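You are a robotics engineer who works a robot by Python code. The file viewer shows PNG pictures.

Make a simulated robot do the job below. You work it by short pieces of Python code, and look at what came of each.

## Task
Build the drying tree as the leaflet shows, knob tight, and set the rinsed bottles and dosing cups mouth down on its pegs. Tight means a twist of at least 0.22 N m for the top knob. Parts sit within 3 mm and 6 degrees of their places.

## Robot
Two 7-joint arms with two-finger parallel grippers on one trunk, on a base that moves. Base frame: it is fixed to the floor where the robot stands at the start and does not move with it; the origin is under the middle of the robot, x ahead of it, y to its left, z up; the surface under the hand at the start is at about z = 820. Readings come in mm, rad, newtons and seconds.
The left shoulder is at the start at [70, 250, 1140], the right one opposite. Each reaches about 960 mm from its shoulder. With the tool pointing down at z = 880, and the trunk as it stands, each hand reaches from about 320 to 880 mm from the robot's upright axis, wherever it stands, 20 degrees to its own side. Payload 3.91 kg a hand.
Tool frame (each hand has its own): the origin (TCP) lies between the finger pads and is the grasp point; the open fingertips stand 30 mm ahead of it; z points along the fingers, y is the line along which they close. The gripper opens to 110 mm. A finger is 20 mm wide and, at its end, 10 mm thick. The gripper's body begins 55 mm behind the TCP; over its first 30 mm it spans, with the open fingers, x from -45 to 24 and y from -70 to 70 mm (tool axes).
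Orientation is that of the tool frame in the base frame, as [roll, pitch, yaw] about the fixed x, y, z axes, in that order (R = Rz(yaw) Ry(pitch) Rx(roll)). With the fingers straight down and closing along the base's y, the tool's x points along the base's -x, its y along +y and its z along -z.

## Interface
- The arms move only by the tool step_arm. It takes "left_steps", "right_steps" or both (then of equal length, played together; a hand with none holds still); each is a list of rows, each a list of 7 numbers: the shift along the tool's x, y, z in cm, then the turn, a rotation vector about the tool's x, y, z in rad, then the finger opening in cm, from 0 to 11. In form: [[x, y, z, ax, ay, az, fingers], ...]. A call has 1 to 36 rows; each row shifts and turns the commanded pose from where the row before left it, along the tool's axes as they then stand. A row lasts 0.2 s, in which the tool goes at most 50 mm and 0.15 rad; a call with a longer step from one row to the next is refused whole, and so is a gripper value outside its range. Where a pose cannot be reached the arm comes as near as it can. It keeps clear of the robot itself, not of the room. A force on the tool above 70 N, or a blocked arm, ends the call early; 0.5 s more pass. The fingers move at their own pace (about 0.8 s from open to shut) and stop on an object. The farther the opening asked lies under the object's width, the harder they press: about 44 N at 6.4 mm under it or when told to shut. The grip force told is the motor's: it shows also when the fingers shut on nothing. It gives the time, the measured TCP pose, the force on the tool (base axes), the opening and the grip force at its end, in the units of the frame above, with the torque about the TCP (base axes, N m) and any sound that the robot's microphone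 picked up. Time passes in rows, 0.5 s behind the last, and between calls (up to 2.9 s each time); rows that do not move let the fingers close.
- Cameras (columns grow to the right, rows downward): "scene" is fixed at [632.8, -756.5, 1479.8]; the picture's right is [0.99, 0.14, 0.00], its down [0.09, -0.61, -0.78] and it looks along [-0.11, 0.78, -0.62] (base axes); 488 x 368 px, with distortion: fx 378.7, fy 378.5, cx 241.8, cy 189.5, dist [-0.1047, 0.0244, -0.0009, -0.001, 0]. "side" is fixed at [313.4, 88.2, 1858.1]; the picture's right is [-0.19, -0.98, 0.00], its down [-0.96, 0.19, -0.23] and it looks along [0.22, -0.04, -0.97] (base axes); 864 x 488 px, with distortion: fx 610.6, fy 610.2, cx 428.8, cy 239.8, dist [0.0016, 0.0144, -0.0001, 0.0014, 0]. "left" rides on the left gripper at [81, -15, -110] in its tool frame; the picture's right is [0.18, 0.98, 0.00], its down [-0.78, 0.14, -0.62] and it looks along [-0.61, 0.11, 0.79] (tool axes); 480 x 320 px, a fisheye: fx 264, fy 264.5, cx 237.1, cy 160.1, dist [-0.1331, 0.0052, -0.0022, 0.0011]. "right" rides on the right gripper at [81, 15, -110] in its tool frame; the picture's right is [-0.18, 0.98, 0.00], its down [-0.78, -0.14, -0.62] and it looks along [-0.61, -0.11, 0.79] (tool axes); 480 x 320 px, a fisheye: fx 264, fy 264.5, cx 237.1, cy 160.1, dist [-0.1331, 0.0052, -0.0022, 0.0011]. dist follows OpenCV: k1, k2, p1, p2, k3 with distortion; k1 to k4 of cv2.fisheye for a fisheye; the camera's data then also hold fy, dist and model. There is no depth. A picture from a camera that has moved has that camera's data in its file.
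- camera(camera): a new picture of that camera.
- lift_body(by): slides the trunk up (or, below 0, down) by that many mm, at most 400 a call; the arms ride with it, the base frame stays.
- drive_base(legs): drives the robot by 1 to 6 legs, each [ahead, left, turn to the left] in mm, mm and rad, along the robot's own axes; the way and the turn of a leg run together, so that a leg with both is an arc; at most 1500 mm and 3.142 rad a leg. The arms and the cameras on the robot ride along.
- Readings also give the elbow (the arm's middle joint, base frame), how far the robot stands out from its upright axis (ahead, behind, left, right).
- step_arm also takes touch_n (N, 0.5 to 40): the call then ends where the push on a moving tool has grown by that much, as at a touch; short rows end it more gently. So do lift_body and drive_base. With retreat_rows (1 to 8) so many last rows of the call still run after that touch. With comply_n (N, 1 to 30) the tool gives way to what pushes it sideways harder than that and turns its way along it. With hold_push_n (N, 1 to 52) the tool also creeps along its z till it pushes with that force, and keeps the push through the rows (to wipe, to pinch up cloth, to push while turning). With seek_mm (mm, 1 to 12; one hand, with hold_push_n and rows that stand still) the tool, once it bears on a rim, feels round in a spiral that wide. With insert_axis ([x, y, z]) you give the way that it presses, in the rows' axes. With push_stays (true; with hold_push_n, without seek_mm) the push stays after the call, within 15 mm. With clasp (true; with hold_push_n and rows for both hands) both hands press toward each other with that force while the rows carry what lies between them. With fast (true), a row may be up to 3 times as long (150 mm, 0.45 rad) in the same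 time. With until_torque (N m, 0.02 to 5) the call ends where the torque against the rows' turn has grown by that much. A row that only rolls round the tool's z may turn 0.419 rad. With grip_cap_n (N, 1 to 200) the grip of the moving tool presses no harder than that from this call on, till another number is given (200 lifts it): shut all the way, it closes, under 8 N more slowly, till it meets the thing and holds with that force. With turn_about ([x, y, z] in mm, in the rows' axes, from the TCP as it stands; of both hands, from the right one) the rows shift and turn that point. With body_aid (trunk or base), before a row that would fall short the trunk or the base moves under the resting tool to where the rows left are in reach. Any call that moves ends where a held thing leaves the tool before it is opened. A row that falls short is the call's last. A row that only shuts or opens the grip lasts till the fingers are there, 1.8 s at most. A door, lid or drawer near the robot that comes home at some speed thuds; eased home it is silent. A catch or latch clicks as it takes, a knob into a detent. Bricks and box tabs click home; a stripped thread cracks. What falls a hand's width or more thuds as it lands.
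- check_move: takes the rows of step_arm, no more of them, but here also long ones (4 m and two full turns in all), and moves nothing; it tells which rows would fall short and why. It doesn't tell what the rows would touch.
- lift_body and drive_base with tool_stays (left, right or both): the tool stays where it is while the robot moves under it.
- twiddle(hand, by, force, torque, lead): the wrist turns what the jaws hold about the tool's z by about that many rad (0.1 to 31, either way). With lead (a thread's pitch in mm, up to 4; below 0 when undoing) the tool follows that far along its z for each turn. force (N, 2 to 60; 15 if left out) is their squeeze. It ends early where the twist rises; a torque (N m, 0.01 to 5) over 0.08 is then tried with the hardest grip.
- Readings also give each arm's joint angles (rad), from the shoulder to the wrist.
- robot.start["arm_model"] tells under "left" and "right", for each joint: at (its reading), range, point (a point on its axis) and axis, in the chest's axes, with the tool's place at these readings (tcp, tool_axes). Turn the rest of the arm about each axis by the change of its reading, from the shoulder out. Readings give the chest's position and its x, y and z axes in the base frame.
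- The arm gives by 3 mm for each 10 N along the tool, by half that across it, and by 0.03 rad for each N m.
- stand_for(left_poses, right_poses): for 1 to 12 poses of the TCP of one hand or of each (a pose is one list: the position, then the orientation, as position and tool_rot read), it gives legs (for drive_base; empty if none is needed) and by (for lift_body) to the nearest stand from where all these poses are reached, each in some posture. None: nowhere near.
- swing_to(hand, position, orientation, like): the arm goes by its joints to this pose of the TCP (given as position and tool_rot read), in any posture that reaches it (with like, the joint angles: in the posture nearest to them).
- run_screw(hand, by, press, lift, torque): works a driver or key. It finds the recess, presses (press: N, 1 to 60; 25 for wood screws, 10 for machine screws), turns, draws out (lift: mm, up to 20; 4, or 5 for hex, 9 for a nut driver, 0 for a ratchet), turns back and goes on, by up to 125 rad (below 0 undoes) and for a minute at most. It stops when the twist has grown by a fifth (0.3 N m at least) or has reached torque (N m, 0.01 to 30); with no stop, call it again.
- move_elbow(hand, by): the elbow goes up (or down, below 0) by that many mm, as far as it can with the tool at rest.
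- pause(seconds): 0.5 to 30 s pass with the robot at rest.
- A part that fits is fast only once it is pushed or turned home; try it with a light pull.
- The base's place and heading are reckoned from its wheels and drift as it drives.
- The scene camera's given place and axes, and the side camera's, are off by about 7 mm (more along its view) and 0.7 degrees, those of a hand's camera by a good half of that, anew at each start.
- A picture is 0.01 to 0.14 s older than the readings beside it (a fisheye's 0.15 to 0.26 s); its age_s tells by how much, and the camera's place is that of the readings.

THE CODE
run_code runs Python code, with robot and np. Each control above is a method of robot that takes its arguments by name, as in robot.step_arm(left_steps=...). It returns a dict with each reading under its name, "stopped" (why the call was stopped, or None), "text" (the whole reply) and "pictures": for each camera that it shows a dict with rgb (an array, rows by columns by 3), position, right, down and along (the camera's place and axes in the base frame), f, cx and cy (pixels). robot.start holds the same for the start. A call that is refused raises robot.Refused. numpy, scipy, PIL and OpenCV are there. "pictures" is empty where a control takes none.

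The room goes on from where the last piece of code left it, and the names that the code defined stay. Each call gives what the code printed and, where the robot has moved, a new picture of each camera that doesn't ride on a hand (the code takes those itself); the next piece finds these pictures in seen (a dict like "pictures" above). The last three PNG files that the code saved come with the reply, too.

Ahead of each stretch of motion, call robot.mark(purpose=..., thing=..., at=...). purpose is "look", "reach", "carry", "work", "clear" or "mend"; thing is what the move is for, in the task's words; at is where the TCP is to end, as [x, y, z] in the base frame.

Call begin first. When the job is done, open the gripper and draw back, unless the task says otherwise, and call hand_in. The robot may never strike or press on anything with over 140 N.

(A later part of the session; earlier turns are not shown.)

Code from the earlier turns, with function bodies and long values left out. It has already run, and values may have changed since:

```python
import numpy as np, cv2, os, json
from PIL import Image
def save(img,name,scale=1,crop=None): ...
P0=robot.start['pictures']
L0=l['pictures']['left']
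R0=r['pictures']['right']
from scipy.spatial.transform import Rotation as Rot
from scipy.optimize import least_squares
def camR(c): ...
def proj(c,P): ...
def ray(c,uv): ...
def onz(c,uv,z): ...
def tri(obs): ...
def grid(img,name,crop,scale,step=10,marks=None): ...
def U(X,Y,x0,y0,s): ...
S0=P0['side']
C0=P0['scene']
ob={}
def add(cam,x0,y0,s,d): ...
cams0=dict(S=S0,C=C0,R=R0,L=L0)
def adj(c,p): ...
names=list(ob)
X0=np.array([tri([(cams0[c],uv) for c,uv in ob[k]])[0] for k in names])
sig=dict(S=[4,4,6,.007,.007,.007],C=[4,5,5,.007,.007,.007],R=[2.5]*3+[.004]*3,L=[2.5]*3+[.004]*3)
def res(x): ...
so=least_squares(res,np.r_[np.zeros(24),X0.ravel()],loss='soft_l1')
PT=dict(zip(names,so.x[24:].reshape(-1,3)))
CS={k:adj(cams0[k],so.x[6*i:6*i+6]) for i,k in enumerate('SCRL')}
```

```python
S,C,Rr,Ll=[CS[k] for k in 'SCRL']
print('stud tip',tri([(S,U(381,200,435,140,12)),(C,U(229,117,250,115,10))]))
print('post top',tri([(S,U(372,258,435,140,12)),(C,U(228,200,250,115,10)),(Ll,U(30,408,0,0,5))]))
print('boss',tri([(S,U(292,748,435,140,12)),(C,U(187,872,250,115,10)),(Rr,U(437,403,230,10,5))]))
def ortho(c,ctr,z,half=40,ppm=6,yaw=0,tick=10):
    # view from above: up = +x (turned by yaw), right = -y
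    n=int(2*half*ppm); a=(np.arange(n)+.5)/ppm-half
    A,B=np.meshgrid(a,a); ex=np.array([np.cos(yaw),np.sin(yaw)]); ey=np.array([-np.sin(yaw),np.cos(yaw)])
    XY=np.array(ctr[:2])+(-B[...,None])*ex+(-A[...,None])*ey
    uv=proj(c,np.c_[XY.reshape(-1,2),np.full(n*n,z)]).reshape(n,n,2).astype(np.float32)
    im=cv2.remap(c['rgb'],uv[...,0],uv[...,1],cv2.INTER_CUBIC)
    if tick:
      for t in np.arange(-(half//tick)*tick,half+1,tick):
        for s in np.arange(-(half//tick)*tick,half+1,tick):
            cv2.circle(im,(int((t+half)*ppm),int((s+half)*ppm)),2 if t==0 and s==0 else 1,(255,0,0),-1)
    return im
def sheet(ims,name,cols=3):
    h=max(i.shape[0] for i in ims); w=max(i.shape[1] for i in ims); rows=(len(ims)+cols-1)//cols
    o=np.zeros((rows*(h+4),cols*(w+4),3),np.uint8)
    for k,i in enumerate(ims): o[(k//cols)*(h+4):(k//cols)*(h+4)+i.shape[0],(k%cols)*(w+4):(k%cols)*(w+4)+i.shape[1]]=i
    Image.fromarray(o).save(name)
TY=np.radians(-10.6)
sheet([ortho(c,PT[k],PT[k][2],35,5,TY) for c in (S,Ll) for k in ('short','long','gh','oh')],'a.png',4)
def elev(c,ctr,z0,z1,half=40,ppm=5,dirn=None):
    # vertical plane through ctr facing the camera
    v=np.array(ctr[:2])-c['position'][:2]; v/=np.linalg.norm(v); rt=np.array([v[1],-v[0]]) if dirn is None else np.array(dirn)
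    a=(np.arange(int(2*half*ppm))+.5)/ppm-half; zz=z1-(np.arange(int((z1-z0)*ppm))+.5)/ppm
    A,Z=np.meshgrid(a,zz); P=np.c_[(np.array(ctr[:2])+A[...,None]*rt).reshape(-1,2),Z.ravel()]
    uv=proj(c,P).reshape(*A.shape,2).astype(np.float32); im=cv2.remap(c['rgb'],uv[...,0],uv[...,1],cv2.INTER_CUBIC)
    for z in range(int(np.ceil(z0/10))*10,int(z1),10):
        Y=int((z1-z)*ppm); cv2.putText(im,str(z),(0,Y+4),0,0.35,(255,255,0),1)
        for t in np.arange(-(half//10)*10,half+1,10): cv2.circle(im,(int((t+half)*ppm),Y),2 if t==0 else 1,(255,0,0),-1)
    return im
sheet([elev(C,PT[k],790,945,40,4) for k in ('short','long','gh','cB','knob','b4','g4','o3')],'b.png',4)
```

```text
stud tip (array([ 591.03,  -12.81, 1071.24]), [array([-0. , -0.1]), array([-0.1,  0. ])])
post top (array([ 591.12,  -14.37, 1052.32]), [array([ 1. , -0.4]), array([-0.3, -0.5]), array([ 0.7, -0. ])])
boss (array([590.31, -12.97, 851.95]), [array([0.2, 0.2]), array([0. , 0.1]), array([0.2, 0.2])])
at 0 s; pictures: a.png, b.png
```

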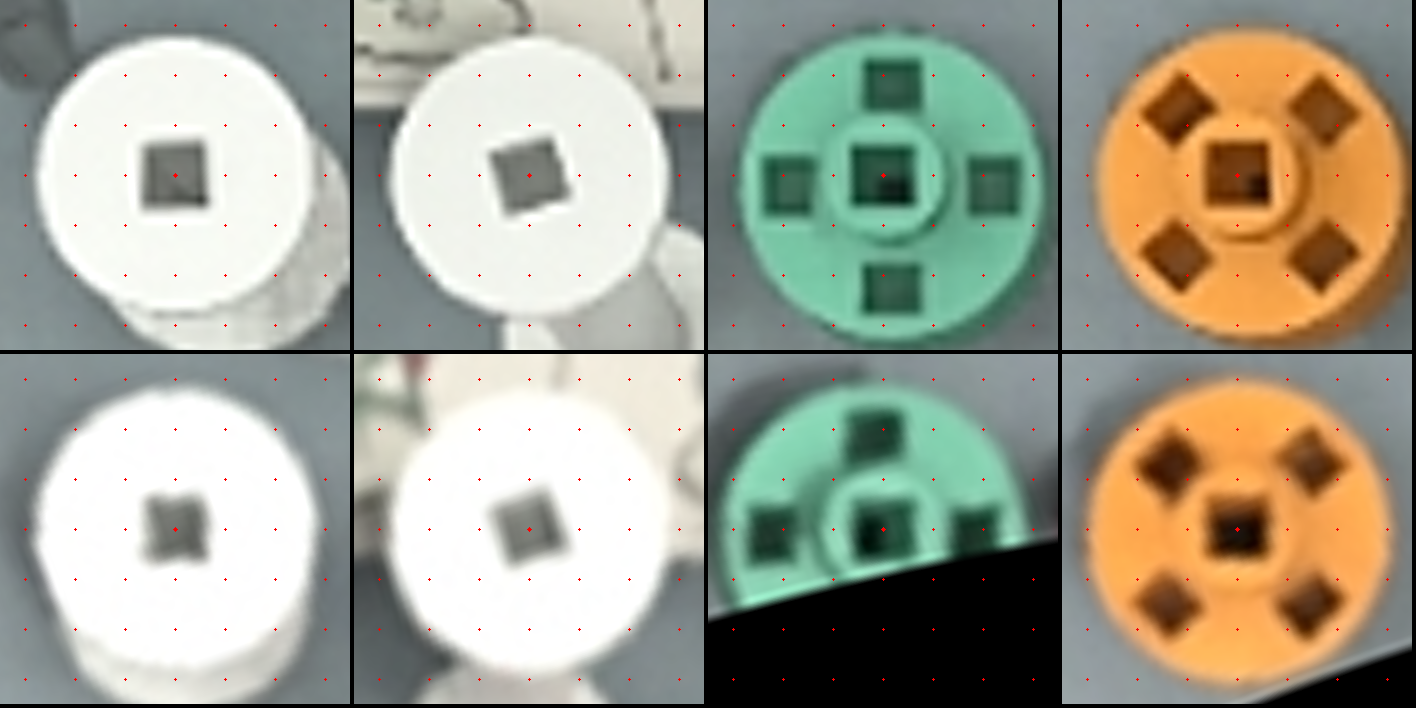

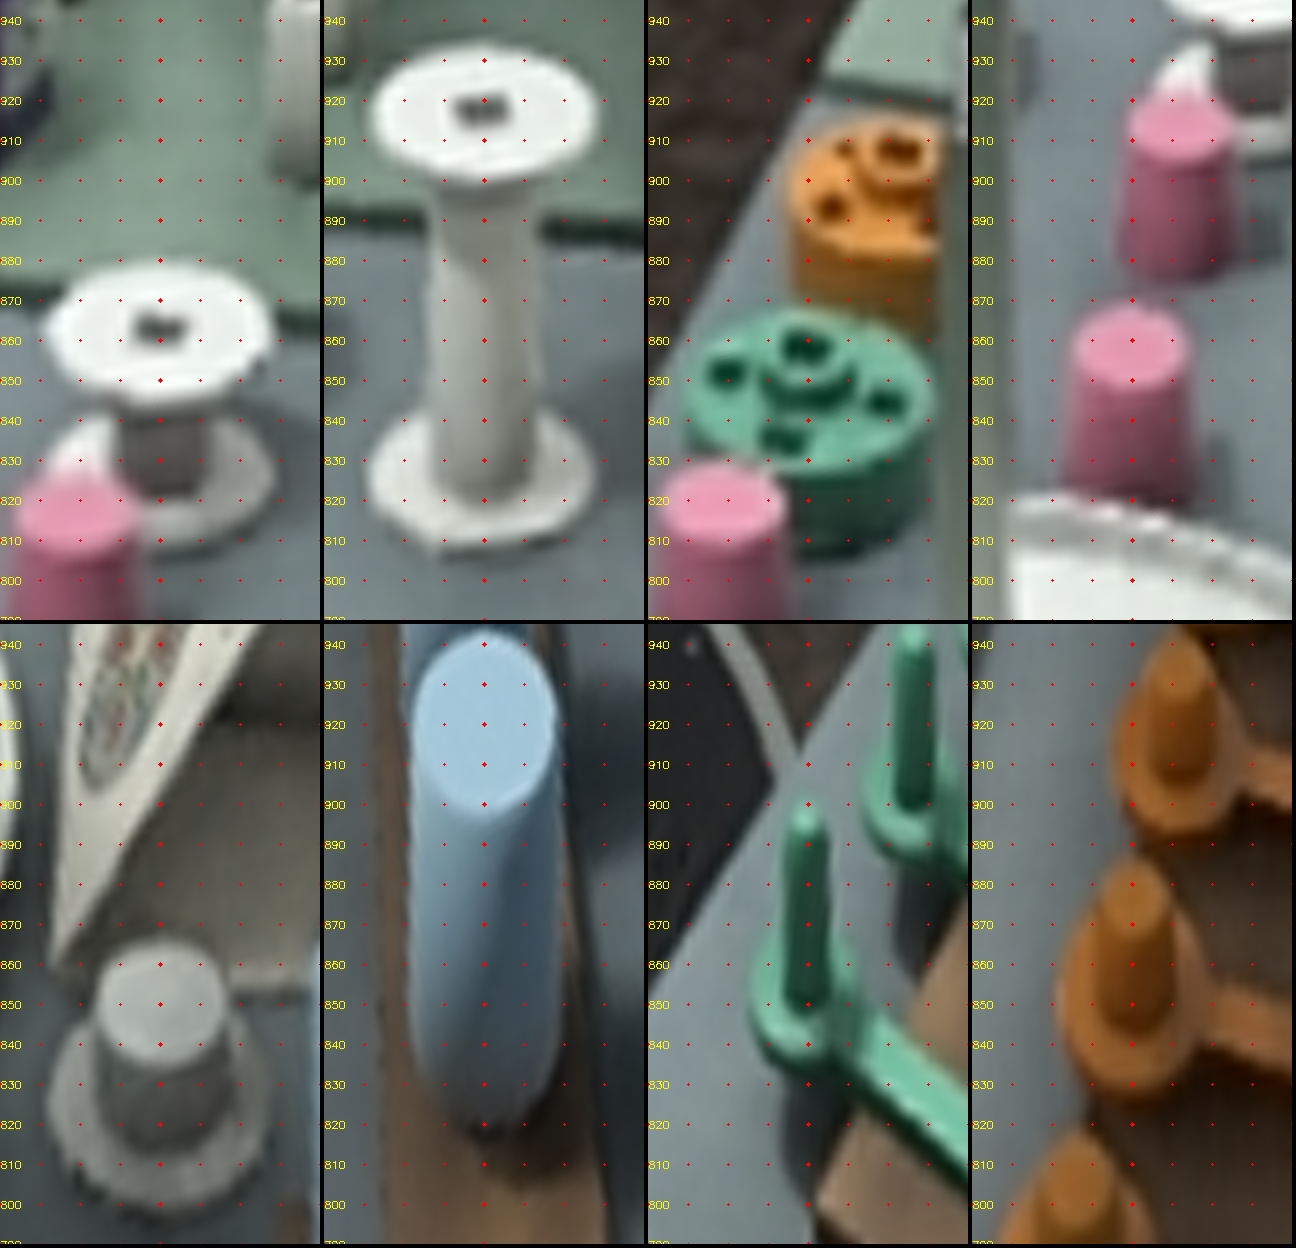

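```python
st=robot.start
def Rof(rpy): return Rot.from_euler('xyz',rpy).as_matrix()
def pose(r,h): return np.array(r[h+'_position'],float),Rof(r[h+'_tool_rot'])
grid(C0,'a.png',(170,0,320,160),7)
grid(S0,'b.png',(60,50,280,280),5)
grid(S0,'c.png',(520,80,700,280),5)
```

```text
at 0 s; pictures: a.png, b.png, c.png
```

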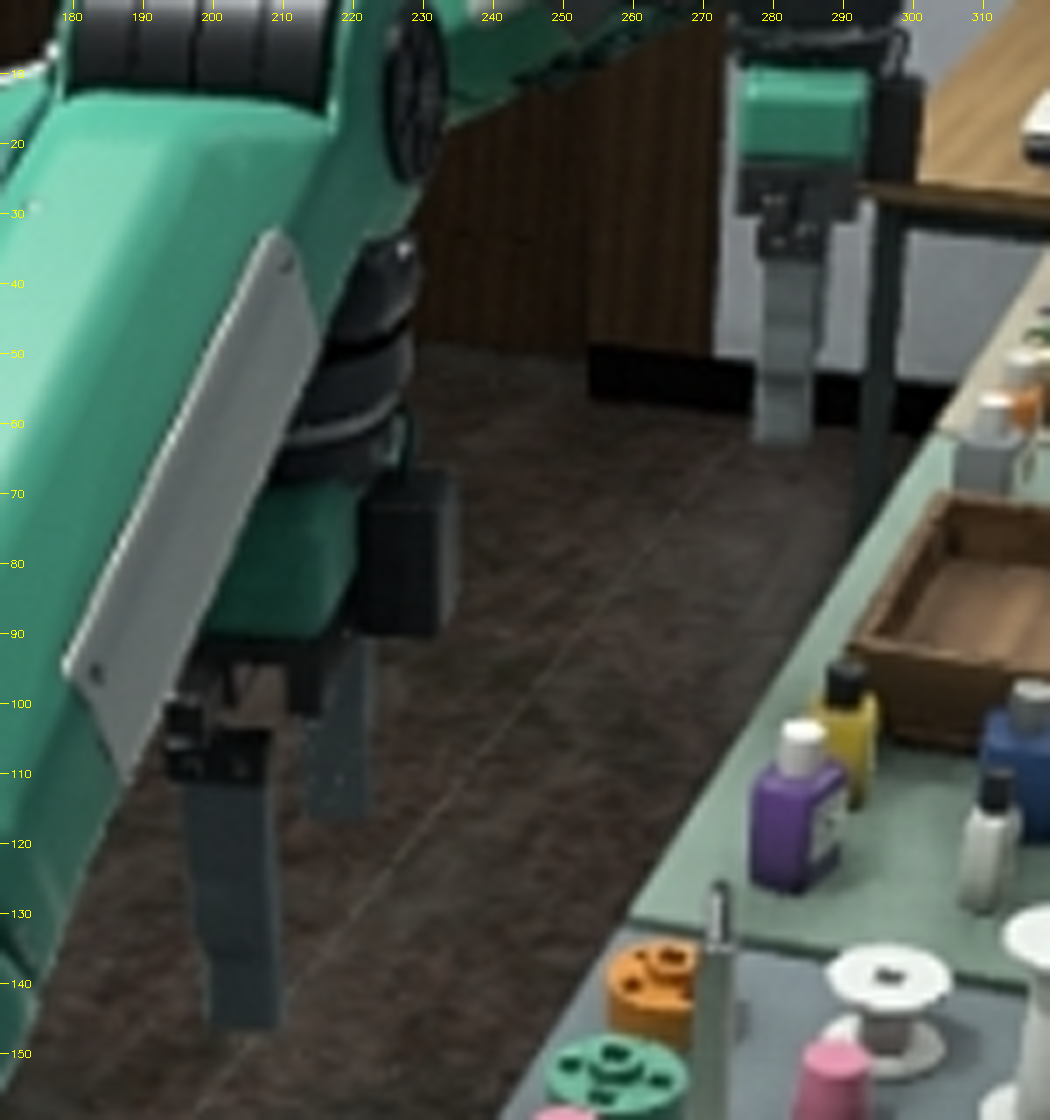

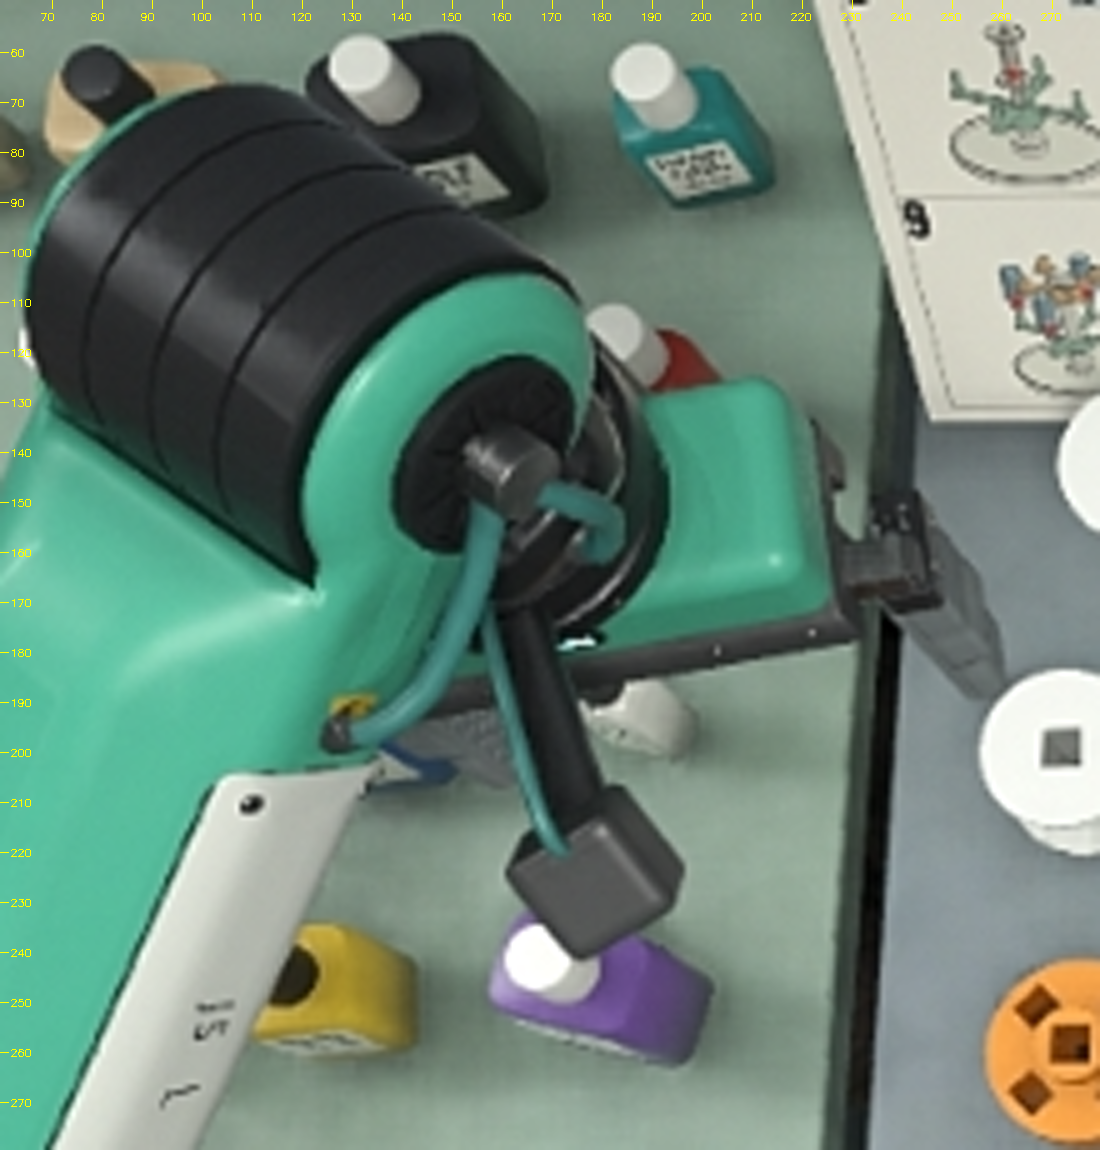

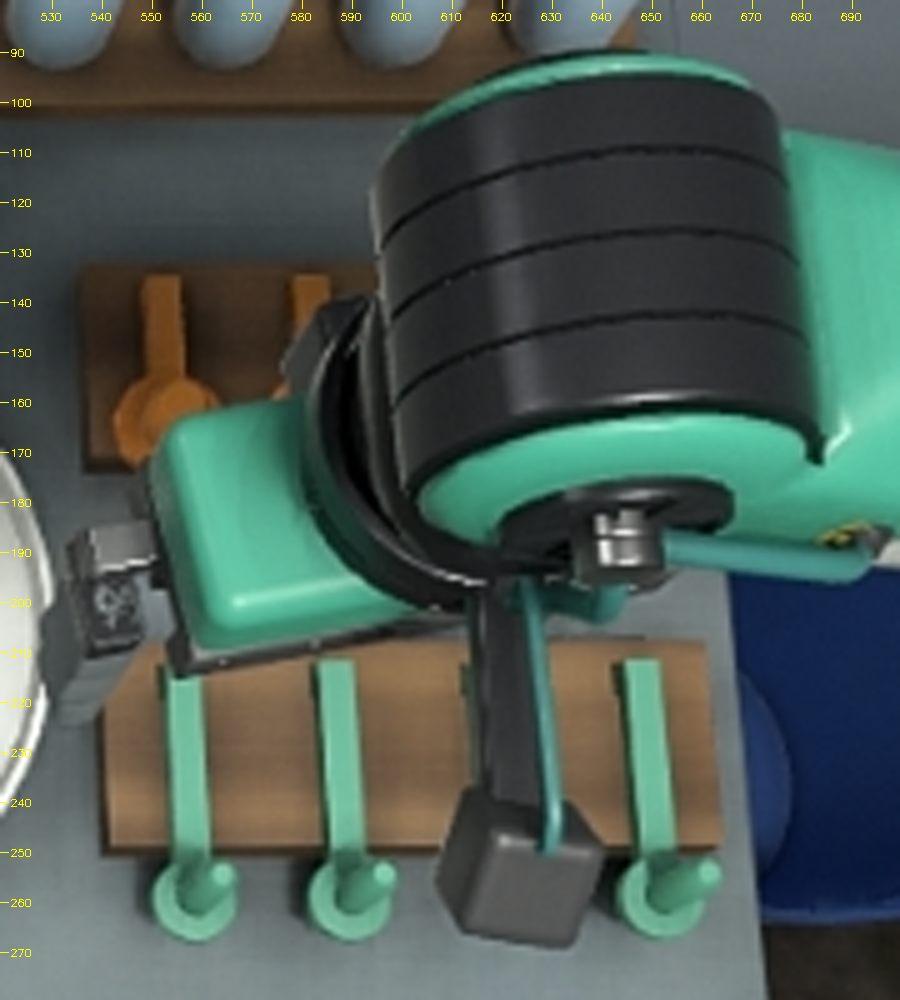

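```python
import itertools
def boxpts(x,y,z): return np.array(list(itertools.product(x,y,z)),float)
EDG=[(0,1),(2,3),(4,5),(6,7),(0,2),(1,3),(4,6),(5,7),(0,4),(1,5),(2,6),(3,7)]
CAMT=dict(left=(np.array([81,-15,-110.]),np.array([[.18,.98,0],[-.78,.14,-.62],[-.61,.11,.79]])),right=(np.array([81,15,-110.]),np.array([[-.18,.98,0],[-.78,-.14,-.62],[-.61,-.11,.79]])))
def gboxes(h,gap):
    g=gap/2; B=[]
    B.append(boxpts((-24,24),(-70,70),(-105,-55)))
    B.append(boxpts((-45,-24),(-18,18),(-110,-60)))
    for s in (1,-1):
        B.append(boxpts((-10,10),(s*g,s*(g+11)),(0,30)))
        B.append(boxpts((-12,12),(s*g,s*(g+20)),(-45,0)))
        B.append(boxpts((-12,12),(s*g,s*(g+30)),(-60,-42)))
    cp,cr=CAMT[h]; B.append(cp+boxpts((-12,12),(-12,12),(-26,0))@cr)
    B.append(boxpts((20,85),(-8+cp[1]*.6,8+cp[1]*.6),(-130,-116)))
    return B
def overlay(c,crop,s,boxes=(),pts=None,lines=()):
    x0,y0,x1,y1=crop
    im=cv2.resize(np.ascontiguousarray(c['rgb'][y0:y1,x0:x1]),None,fx=s,fy=s,interpolation=cv2.INTER_CUBIC)
    f=lambda P:((proj(c,P)-[x0,y0]+.5)*s-.5)
    for b in boxes:
        for i,j in EDG: 
            u=f(np.linspace(b[i],b[j],6)); cv2.polylines(im,[np.round(u*16).astype(np.int32)],False,(255,0,0),1,cv2.LINE_AA,4)
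    for l in lines: cv2.polylines(im,[np.round(f(l)*16).astype(np.int32)],False,(255,0,0),1,cv2.LINE_AA,4)
    if pts is not None:
        for u in f(pts): cv2.circle(im,(int(round(u[0])),int(round(u[1]))),2,(255,255,0),-1)
    return im
allb=[]
for h in ('left','right'):
    p,R=pose(st,h); allb+=[p+b@R.T for b in gboxes(h,110)]
save(overlay(C,(170,0,320,160),7,allb),'a.png')
sheet([overlay(S,(100,110,280,280),4,allb),overlay(S,(520,110,700,280),4,allb)],'b.png',2)
print('purple cap',tri([(S,U(543,961,60,50,5)),(C,U(803,730,170,0,7)),(Ll,U(656,150,0,0,2))]))
print('white cap',tri([(C,U(997,778,170,0,7)),(Ll,U(599,244,0,0,2))]))
print('red cap',tri([(S,U(612,331,60,50,5)),(C,U(255,313,310,70,7)),(Ll,U(537,348,0,0,2))]))
print('leaf BR',tri([(S,U(1115,533,200,0,4)),(C,U(52,1115,310,70,7)),(Rr,U(283,689,230,10,5))]))
print('leaf BL',tri([(S,U(186,536,200,0,4)),(Ll,U(1132,692,0,0,5))]))
print('leaf TR',tri([(C,U(690,577,310,70,7)),(Ll,U(128,487,0,0,2))]), 'edge pt',tri([(S,U(1140,160,200,0,4)),(C,U(440,770,310,70,7))]))
```

```text
purple cap (array([600.68, 459.77, 903.66]), [array([-0.2, -0.5]), array([-0.3,  0.1]), array([0.1, 0.1])])
white cap (array([697.54, 442.54, 892.92]), [array([-0.3,  0.2]), array([0. , 0.7])])
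red cap (array([810.59, 416.67, 901.03]), [array([0.2, 0.7]), array([-0.2,  0.3]), array([-0. ,  1.2])])
leaf BR (array([716.15, -75.6 , 831.21]), [array([ 0.5, -0.7]), array([-0.4,  0.3]), array([ 0.7, -0.1])])
leaf BL (array([795.78, 333.5 , 824.14]), [array([0.1, 0.1]), array([0.1, 0.1])])
leaf TR (array([ 920.73,   16.46, 1042.08]), [array([ 8.6, -9.5]), array([ -2. , -13.4])]) edge pt (array([807.29, -88.64, 998.33]), [array([-1.3, -5.5]), array([-3.8,  1.4])])
at 0 s; pictures: a.png, b.png
```

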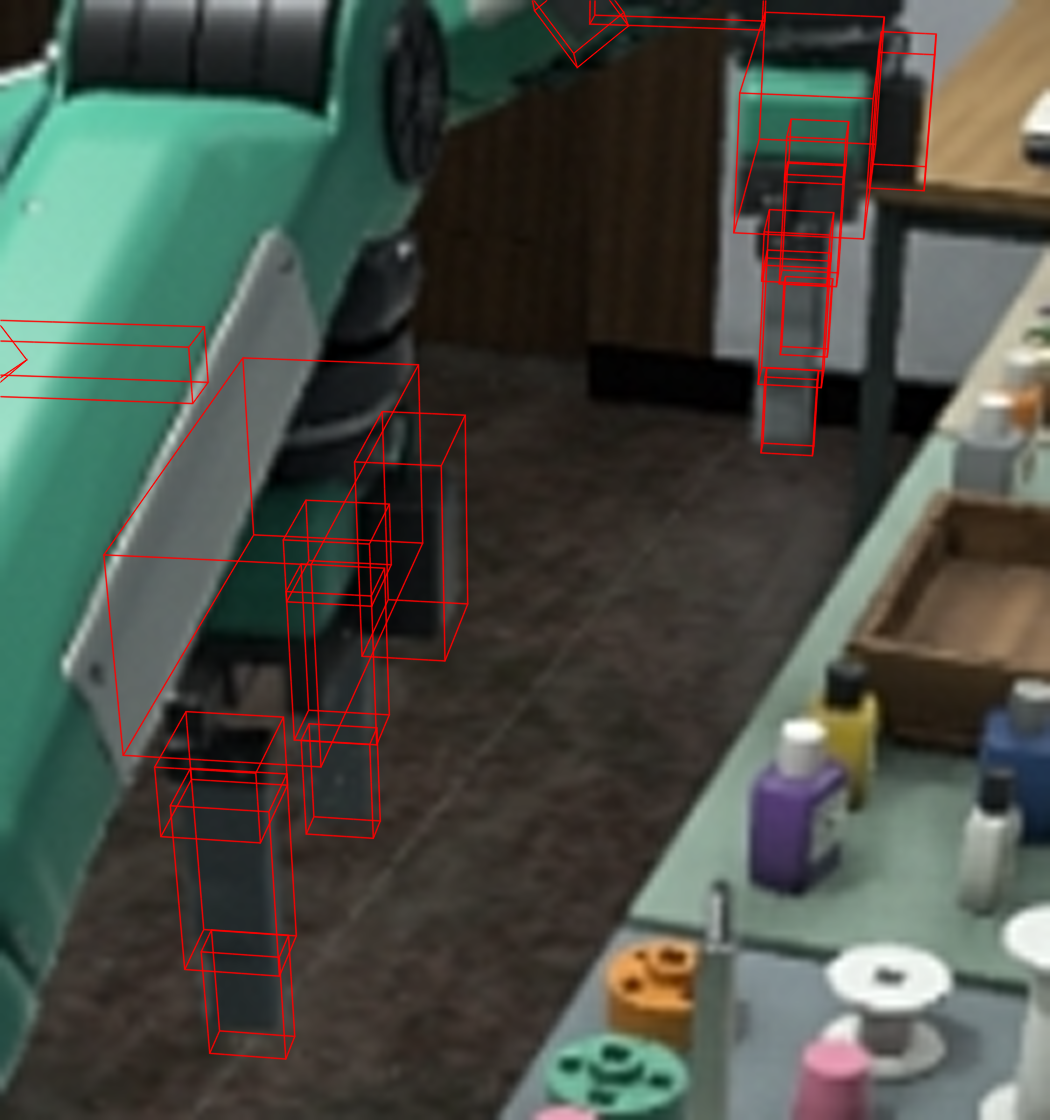

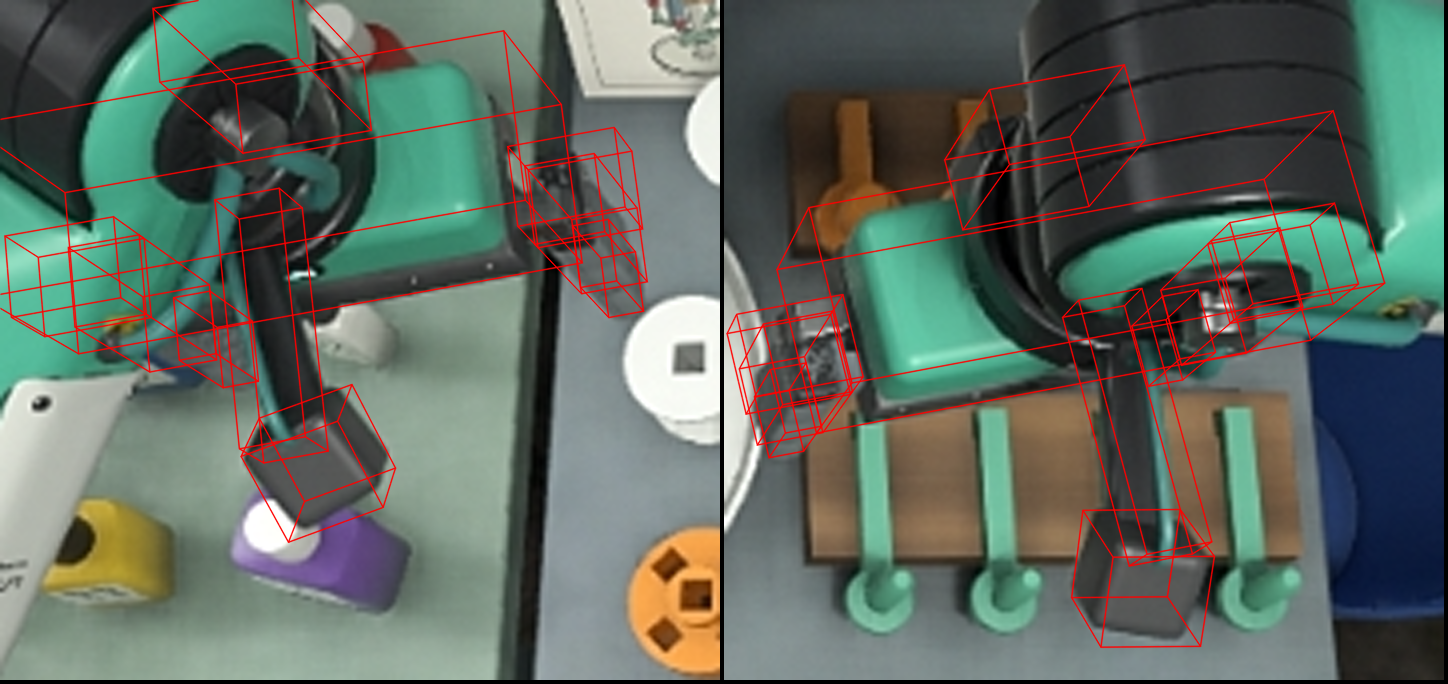

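```python
from scipy.interpolate import BSpline
D=np.pi/180
def RT(psi,th=0,lean=0):
    p=psi*D;t=th*D
    z=np.array([np.sin(t)*np.cos(p),np.sin(t)*np.sin(p),-np.cos(t)]); x=np.array([np.cos(t)*np.cos(p),np.cos(t)*np.sin(p),np.sin(t)])
    return np.c_[x,np.cross(z,x),z]@Rot.from_rotvec([lean*D,0,0]).as_matrix()
def angs(R,near):
    f=lambda a:Rot.from_matrix(RT(*a).T@R).as_rotvec()
    return least_squares(f,np.array(near,float)).x
last=dict(st)
ANG=dict(left=np.array([180.,0,0]),right=np.array([180.,0,0])); GAP=dict(left=110.,right=110.)
def cur(h):
    p,R=pose(last,h); a=angs(R,ANG[h]); return np.r_[p,a,GAP[h]]
def W(p,psi,th=0,gap=None,lean=0,r=40): return (np.r_[np.array(p,float)[:3],psi,th,lean,np.nan if gap is None else gap],r)
def plan(h,wps,vmax=42,wmax=0.135,acc=14,vend=None,start=None):
    P=[cur(h) if start is None else np.array(start,float)]; rad=[0]
    for w,r in wps:
        w=w.copy()
        if np.isnan(w[6]): w[6]=P[-1][6]
        P.append(w); rad.append(r)
    P=np.array(P); k=vmax/wmax*D
    def dist(a,b): return max(np.linalg.norm(a[:3]-b[:3]),k*np.linalg.norm(a[3:6]-b[3:6]),1e-6)
    pts=[P[0]]
    for i in range(1,len(P)-1):
        l0=np.linalg.norm(P[i-1,:3]-P[i,:3])+1e-6; l1=np.linalg.norm(P[i+1,:3]-P[i,:3])+1e-6
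        a=P[i]+(P[i-1]-P[i])*min(.5 if i>1 else .9,rad[i]/l0); b=P[i]+(P[i+1]-P[i])*min(.5 if i<len(P)-2 else .9,rad[i]/l1)
        pts+=list(np.linspace(pts[-1],a,40)[1:])
        for t in np.linspace(0,1,30)[1:]: pts.append((1-t)**2*a+2*t*(1-t)*P[i]+t*t*b)
    pts+=list(np.linspace(pts[-1],P[-1],40)[1:]); pts=np.array(pts)
    s=np.r_[0,np.cumsum([dist(a,b) for a,b in zip(pts[:-1],pts[1:])])]; L=s[-1]
    ss=np.linspace(0,L,600); ae=acc if vend is None else vend
    v=np.minimum(vmax,np.minimum(np.sqrt(2*acc*ss+9),np.sqrt(2*ae*(L-ss)+4)))
    t=np.r_[0,np.cumsum(np.diff(ss)/((v[1:]+v[:-1])/2))]; n=max(1,int(np.ceil(t[-1])))
    sn=np.interp(np.linspace(0,t[-1],n+1),t,ss)
    return np.array([np.interp(sn,s,pts[:,j]) for j in range(7)]).T
def torows(T):
    rows=[]
    for a,b in zip(T[:-1],T[1:]):
        Ra=RT(*a[3:6]); Rb=RT(*b[3:6])
        rows.append([*(Ra.T@(b[:3]-a[:3])/10),*Rot.from_matrix(Ra.T@Rb).as_rotvec(),float(np.clip(b[6]/10,0,11))])
    return [[float(x) for x in r] for r in rows]
def chk(h,wps):
    P=[cur(h)]
    for w,r in wps:
        w=w.copy(); w[6]=P[-1][6] if np.isnan(w[6]) else w[6]
        n=int(np.ceil(np.abs(w[3:6]-P[-1][3:6]).max()/45+1e-6)); P+=list(np.linspace(P[-1],w,n+1)[1:])
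    return robot.check_move(**{h+'_steps':torows(np.array(P))})
AM=st['arm_model']
def fk(h,q,r=None):
    m=AM[h]; r=r or last; T=np.eye(4); pts=[]
    for j in range(7):
        a=np.array(m['axis'][j]); a=a/np.linalg.norm(a); p=np.array(m['point'][j]); pts.append(T[:3,:3]@p+T[:3,3])
        Rj=Rot.from_rotvec(a*(q[j]-m['at'][j])).as_matrix(); Tj=np.eye(4); Tj[:3,:3]=Rj; Tj[:3,3]=p-Rj@p; T=T@Tj
    Cx=np.array(r['chest axes']).T; cp=np.array(r['chest position'])
    return cp+Cx@(T[:3,:3]@np.array(m['tcp'])+T[:3,3]), Cx@T[:3,:3]@np.array(m['tool_axes']).T, cp+np.array(pts)@Cx.T
print(fk('left',st['left_joint angles']))
POST=np.array([590.6,-13.0])
r=chk('left',[W((620,320,930),330,50),W((645,301,868),330,50),W((645,301,1130),330,50),W((583,-8,1130),330,50),W((583,-8,898),330,50)]); print(r['text'])
def rad(a,r,z): return np.r_[POST+r*np.array([np.cos(a*D),np.sin(a*D)]),z]
for a in (169.4,259.4,-100.6,79.4,-10.6):
    r=chk('right',[W((500,-165,900),169.4,-15),W((500,-165,1100),169.4,-15),W(rad(a,58,1100),a,-15),W(rad(a,58,950),a,-15)]); print(a,r['text'])
```

```text
(array([ 588.56,  321.04, 1150.76]), array([[-1., -0.,  0.],
       [-0.,  1., -0.],
       [-0., -0., -1.]]), array([[  69.5 ,  174.6 , 1139.33],
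       [  69.5 ,  250.2 , 1139.29],
       [ 146.35,  341.81, 1148.91],
       [ 339.07,  543.53, 1179.99],
       [ 427.9 ,  482.35, 1232.84],
       [ 588.09,  321.17, 1340.76],
       [ 588.25,  321.2 , 1285.76]]))
every row is in reach
169.4 every row is in reach
259.4 right hand would fall short: row 5, 6 (row 5: joint 7 at its end (1 is at the shoulder); short by 22.0 mm and 0.279 rad; another posture of the arm reaches the last pose; with body_aid the robot looks for a place from which the rows are in reach)
-100.6 every row is in reach
79.4 every row is in reach
-10.6 every row is in reach
at 0 s; pictures: scene, side
```

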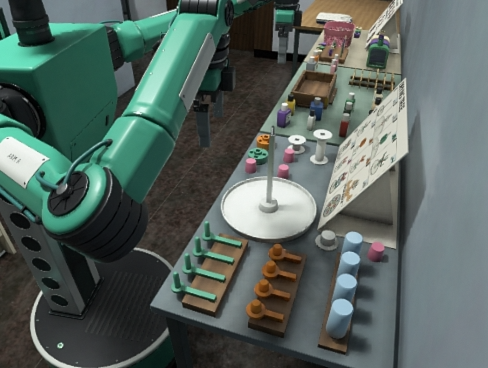

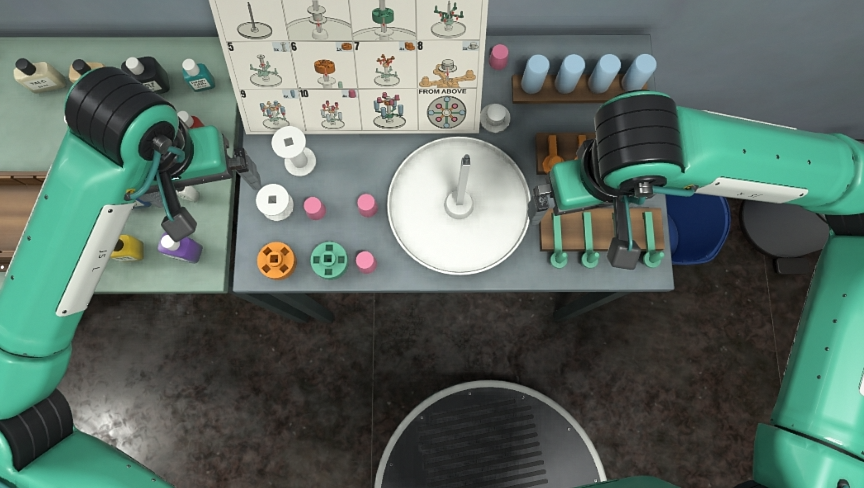

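```python
LOG=[]; PICS={}
def show(r,hs):
    for h in hs:
        c=cur(h); print(h,'p',c[:3],'ang',c[3:6],'gap',r[h+'_finger_gap'],'grip',r[h+'_gripper_force'],'F',r[h+'_contact_force'],'T',r[h+'_torque'],'q',np.array(r[h+'_joint angles']),'elb',r[h+'_elbow'])
    extra=[l for l in r['text'].split('\n') if not any(l.startswith(k) for k in ('left_','right_','clock','trunk','robot x','stands','chest'))]
    print('t',r.get('clock'),'stopped:',r['stopped'],extra)
def after(r,hs):
    global last
    last={**last,**{k:v for k,v in r.items() if k!='pictures'}}; LOG.append(last)
    for h in ('left','right'): ANG[h]=cur(h)[3:6]
    show(last,hs); return r
def run(T,pre=0,post=0,grip=None,**kw):
    # T: dict hand -> trajectory
    rows={h:torows(t) for h,t in T.items()}
    n=max(len(x) for x in rows.values())+post
    for h in rows:
        g=rows[h][-1][6]; rows[h]+=[[0,0,0,0,0,0,g]]*(n-len(rows[h]))
        if grip is not None and h in grip: pass
    if grip is not None:
        for h in rows: rows[h]=rows[h]+[[0,0,0,0,0,0,grip[h]/10 if h in grip else rows[h][-1][6]]]
    r=robot.step_arm(**{h+'_steps':x for h,x in rows.items()},**kw)
    for h in T:
        GAP[h]=rows[h][-1][6]*10; ANG[h]=T[h][-1][3:6]
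    print('rows',len(list(rows.values())[0])); after(r,list(T))
    for h in T: print(' err',(cur(h)-T[h][-1])[:6])
    return r
def go(h,wps,vmax=42,wmax=0.135,acc=14,vend=None,close=None,post=0,**kw):
    return run({h:plan(h,wps,vmax,wmax,acc,vend)},post=post,grip=None if close is None else {h:close},**kw)
def snap(cam,name):
    c=dict(robot.camera(camera=cam)['pictures'][cam]); c['cam']=cam
    if cam in('left','right'): c['tp'],c['tR']=pose(last,cam)
    PICS[name]=c; return c
for nm,c,cam in (('L0',L0,'left'),('R0',R0,'right'),('S0',S0,'side'),('C0',C0,'scene')):
    c=dict(c); c['cam']=cam
    if cam in('left','right'): c['tp'],c['tR']=pose(st,cam)
    PICS[nm]=c
def tcp_for(pt,psi,th,ahead): return np.array(pt,float)-RT(psi,th)[:,2]*ahead
g=tcp_for([652.5,296.5,860.5],305,50,12)
hov=g+[-8,11,55]
robot.mark(purpose='reach',thing='short spacer',at=list(g))
r=go('left',[W(hov+[-12,14,90],290,40,72,r=80),W(hov,305,50,68)])
print(r['text'])
c=snap('left','L1'); save(c,'a.png',2)
print((c['position']-c['tp'])@c['tR'], camR(c)@c['tR'])
for k in('L0','R0'): c=PICS[k]; print((c['position']-c['tp'])@c['tR'])
```

```text
rows 21
left p [638.3 314.6 924.5] ang [305.23  50.13  -0.49] gap 68.1 grip 0.0 F [-0.7, 0.0, 0.3] T [-0.01, -0.03, 0.0] q [ 1.49  1.19 -1.69  1.76 -1.11  0.62 -0.7 ] elb [238.4, 615.9, 1116.7]
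t 5.5 stopped: None ["left joints allow a turn about the tool's z of: [2.269, -4.189]"]
 err [-0.93 -0.43  1.29  0.23  0.13 -0.49]
clock: 5.5
left_position: [638.3, 314.6, 924.5]
left_tool_rot: [3.133, -0.875, -0.956]
left_contact_force: [-0.7, 0.0, 0.3]
left_torque: [-0.01, -0.03, 0.0]
left_finger_gap: 68.1
left_gripper_force: 0.0
left_joint angles: [1.489, 1.19, -1.688, 1.758, -1.108, 0.618, -0.7]
left_elbow: [238.4, 615.9, 1116.7]
right_position: [482.6, -133.1, 1145.6]
right_tool_rot: [-3.141, 0.0, 3.141]
right_contact_force: [0.3, 0.7, -0.4]
right_torque: [-0.01, 0.02, 0.01]
right_finger_gap: 110.0
right_gripper_force: 0.0
right_joint angles: [1.669, 0.597, -1.119, 1.934, -1.295, 2.009, -1.723]
right_elbow: [405.5, -461.1, 1177.2]
left joints allow a turn about the tool's z of: [2.269, -4.189]
trunk travel left (down, up): [-575.0, 365.0]
robot x, y, heading: [2.5, -0.1, 0.004]
stands out: [692.0, 290.0, 689.0, 539.0]
chest position: [4.5, 1.4, 1134.0]
chest axes: [[1.0, 0.0, -0.0037], [0.0, 1.0, -0.0009], [0.0037, 0.0009, 1.0]]
[  82.82  -14.26 -110.01] [[ 0.18  0.98  0.  ]
 [-0.78  0.14 -0.62]
 [-0.61  0.11  0.79]]
[  80.4   -14.76 -112.26]
[  79.91   15.43 -110.58]
at 5 s; pictures: scene, side, a.png
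```

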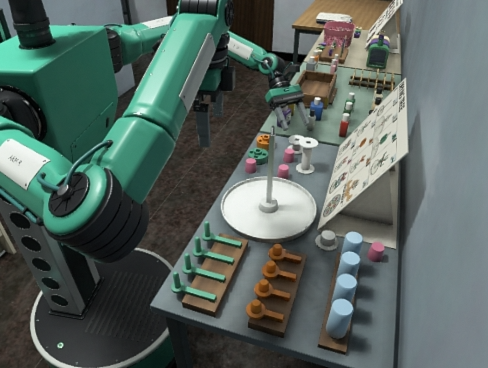

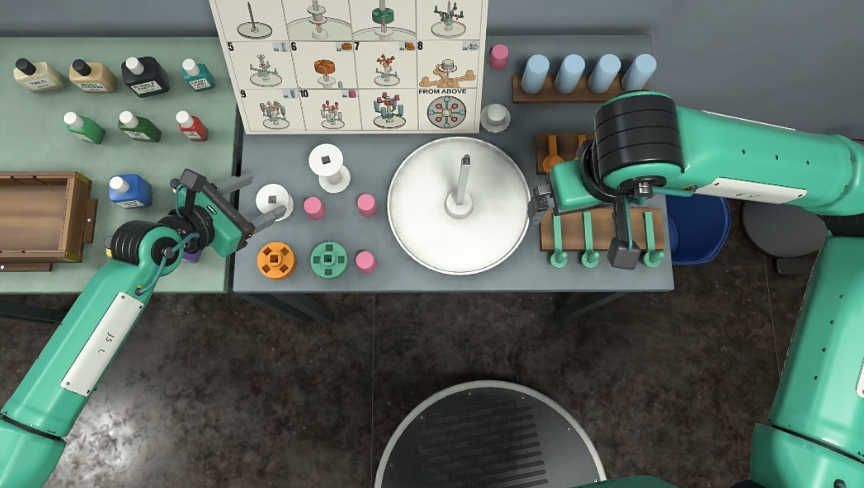

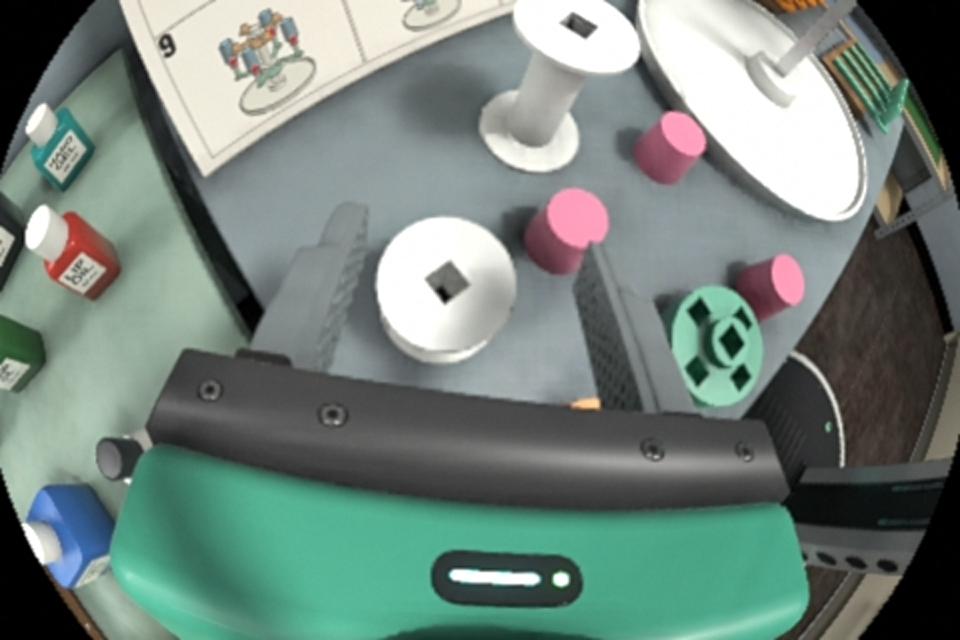

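```python
np.set_printoptions(precision=3,suppress=True,linewidth=170)
c=snap('right','R1'); snap('side','S1'); snap('scene','C1')
for k in ('L0','L1','R0','R1'):
    c=PICS[k]; print(k,c['position'],c['tp'],(c['position']-c['tp'])@c['tR'], Rot.from_matrix(camR(c)@c['tR']).as_rotvec()/D)
print(Rot.from_matrix(camR(PICS['R0']).T@camR(PICS['R1'])).as_rotvec()/D)
d=np.abs(PICS['S1']['rgb'].astype(int)-PICS['S0']['rgb']).clip(0,80)*3
save(d.astype(np.uint8),'a.png',1.5)
grid(PICS['L1'],'b.png',(150,0,440,215),4)
grid(PICS['S1'],'c.png',(150,110,400,300),5)
```

```text
L0 [ 513.3  306.4 1259.5] [ 593.6  321.4 1147.2] [  80.403  -14.757 -112.258] [ 31.422  26.405 -76.53 ]
L1 [ 632.7  348.9 1058.5] [638.3 314.6 924.5] [  82.82   -14.265 -110.005] [ 31.583  26.44  -76.617]
R0 [ 403.  -118.1 1256. ] [ 482.9 -133.4 1145.4] [  79.909   15.429 -110.576] [ 27.492  33.052 -96.099]
R1 [ 402.8 -117.8 1256.2] [ 482.6 -133.1 1145.6] [  79.809   15.187 -110.609] [ 27.496  32.956 -96.136]
[ 0.054 -0.055  0.003]
at 5 s; pictures: a.png, b.png, c.png
```

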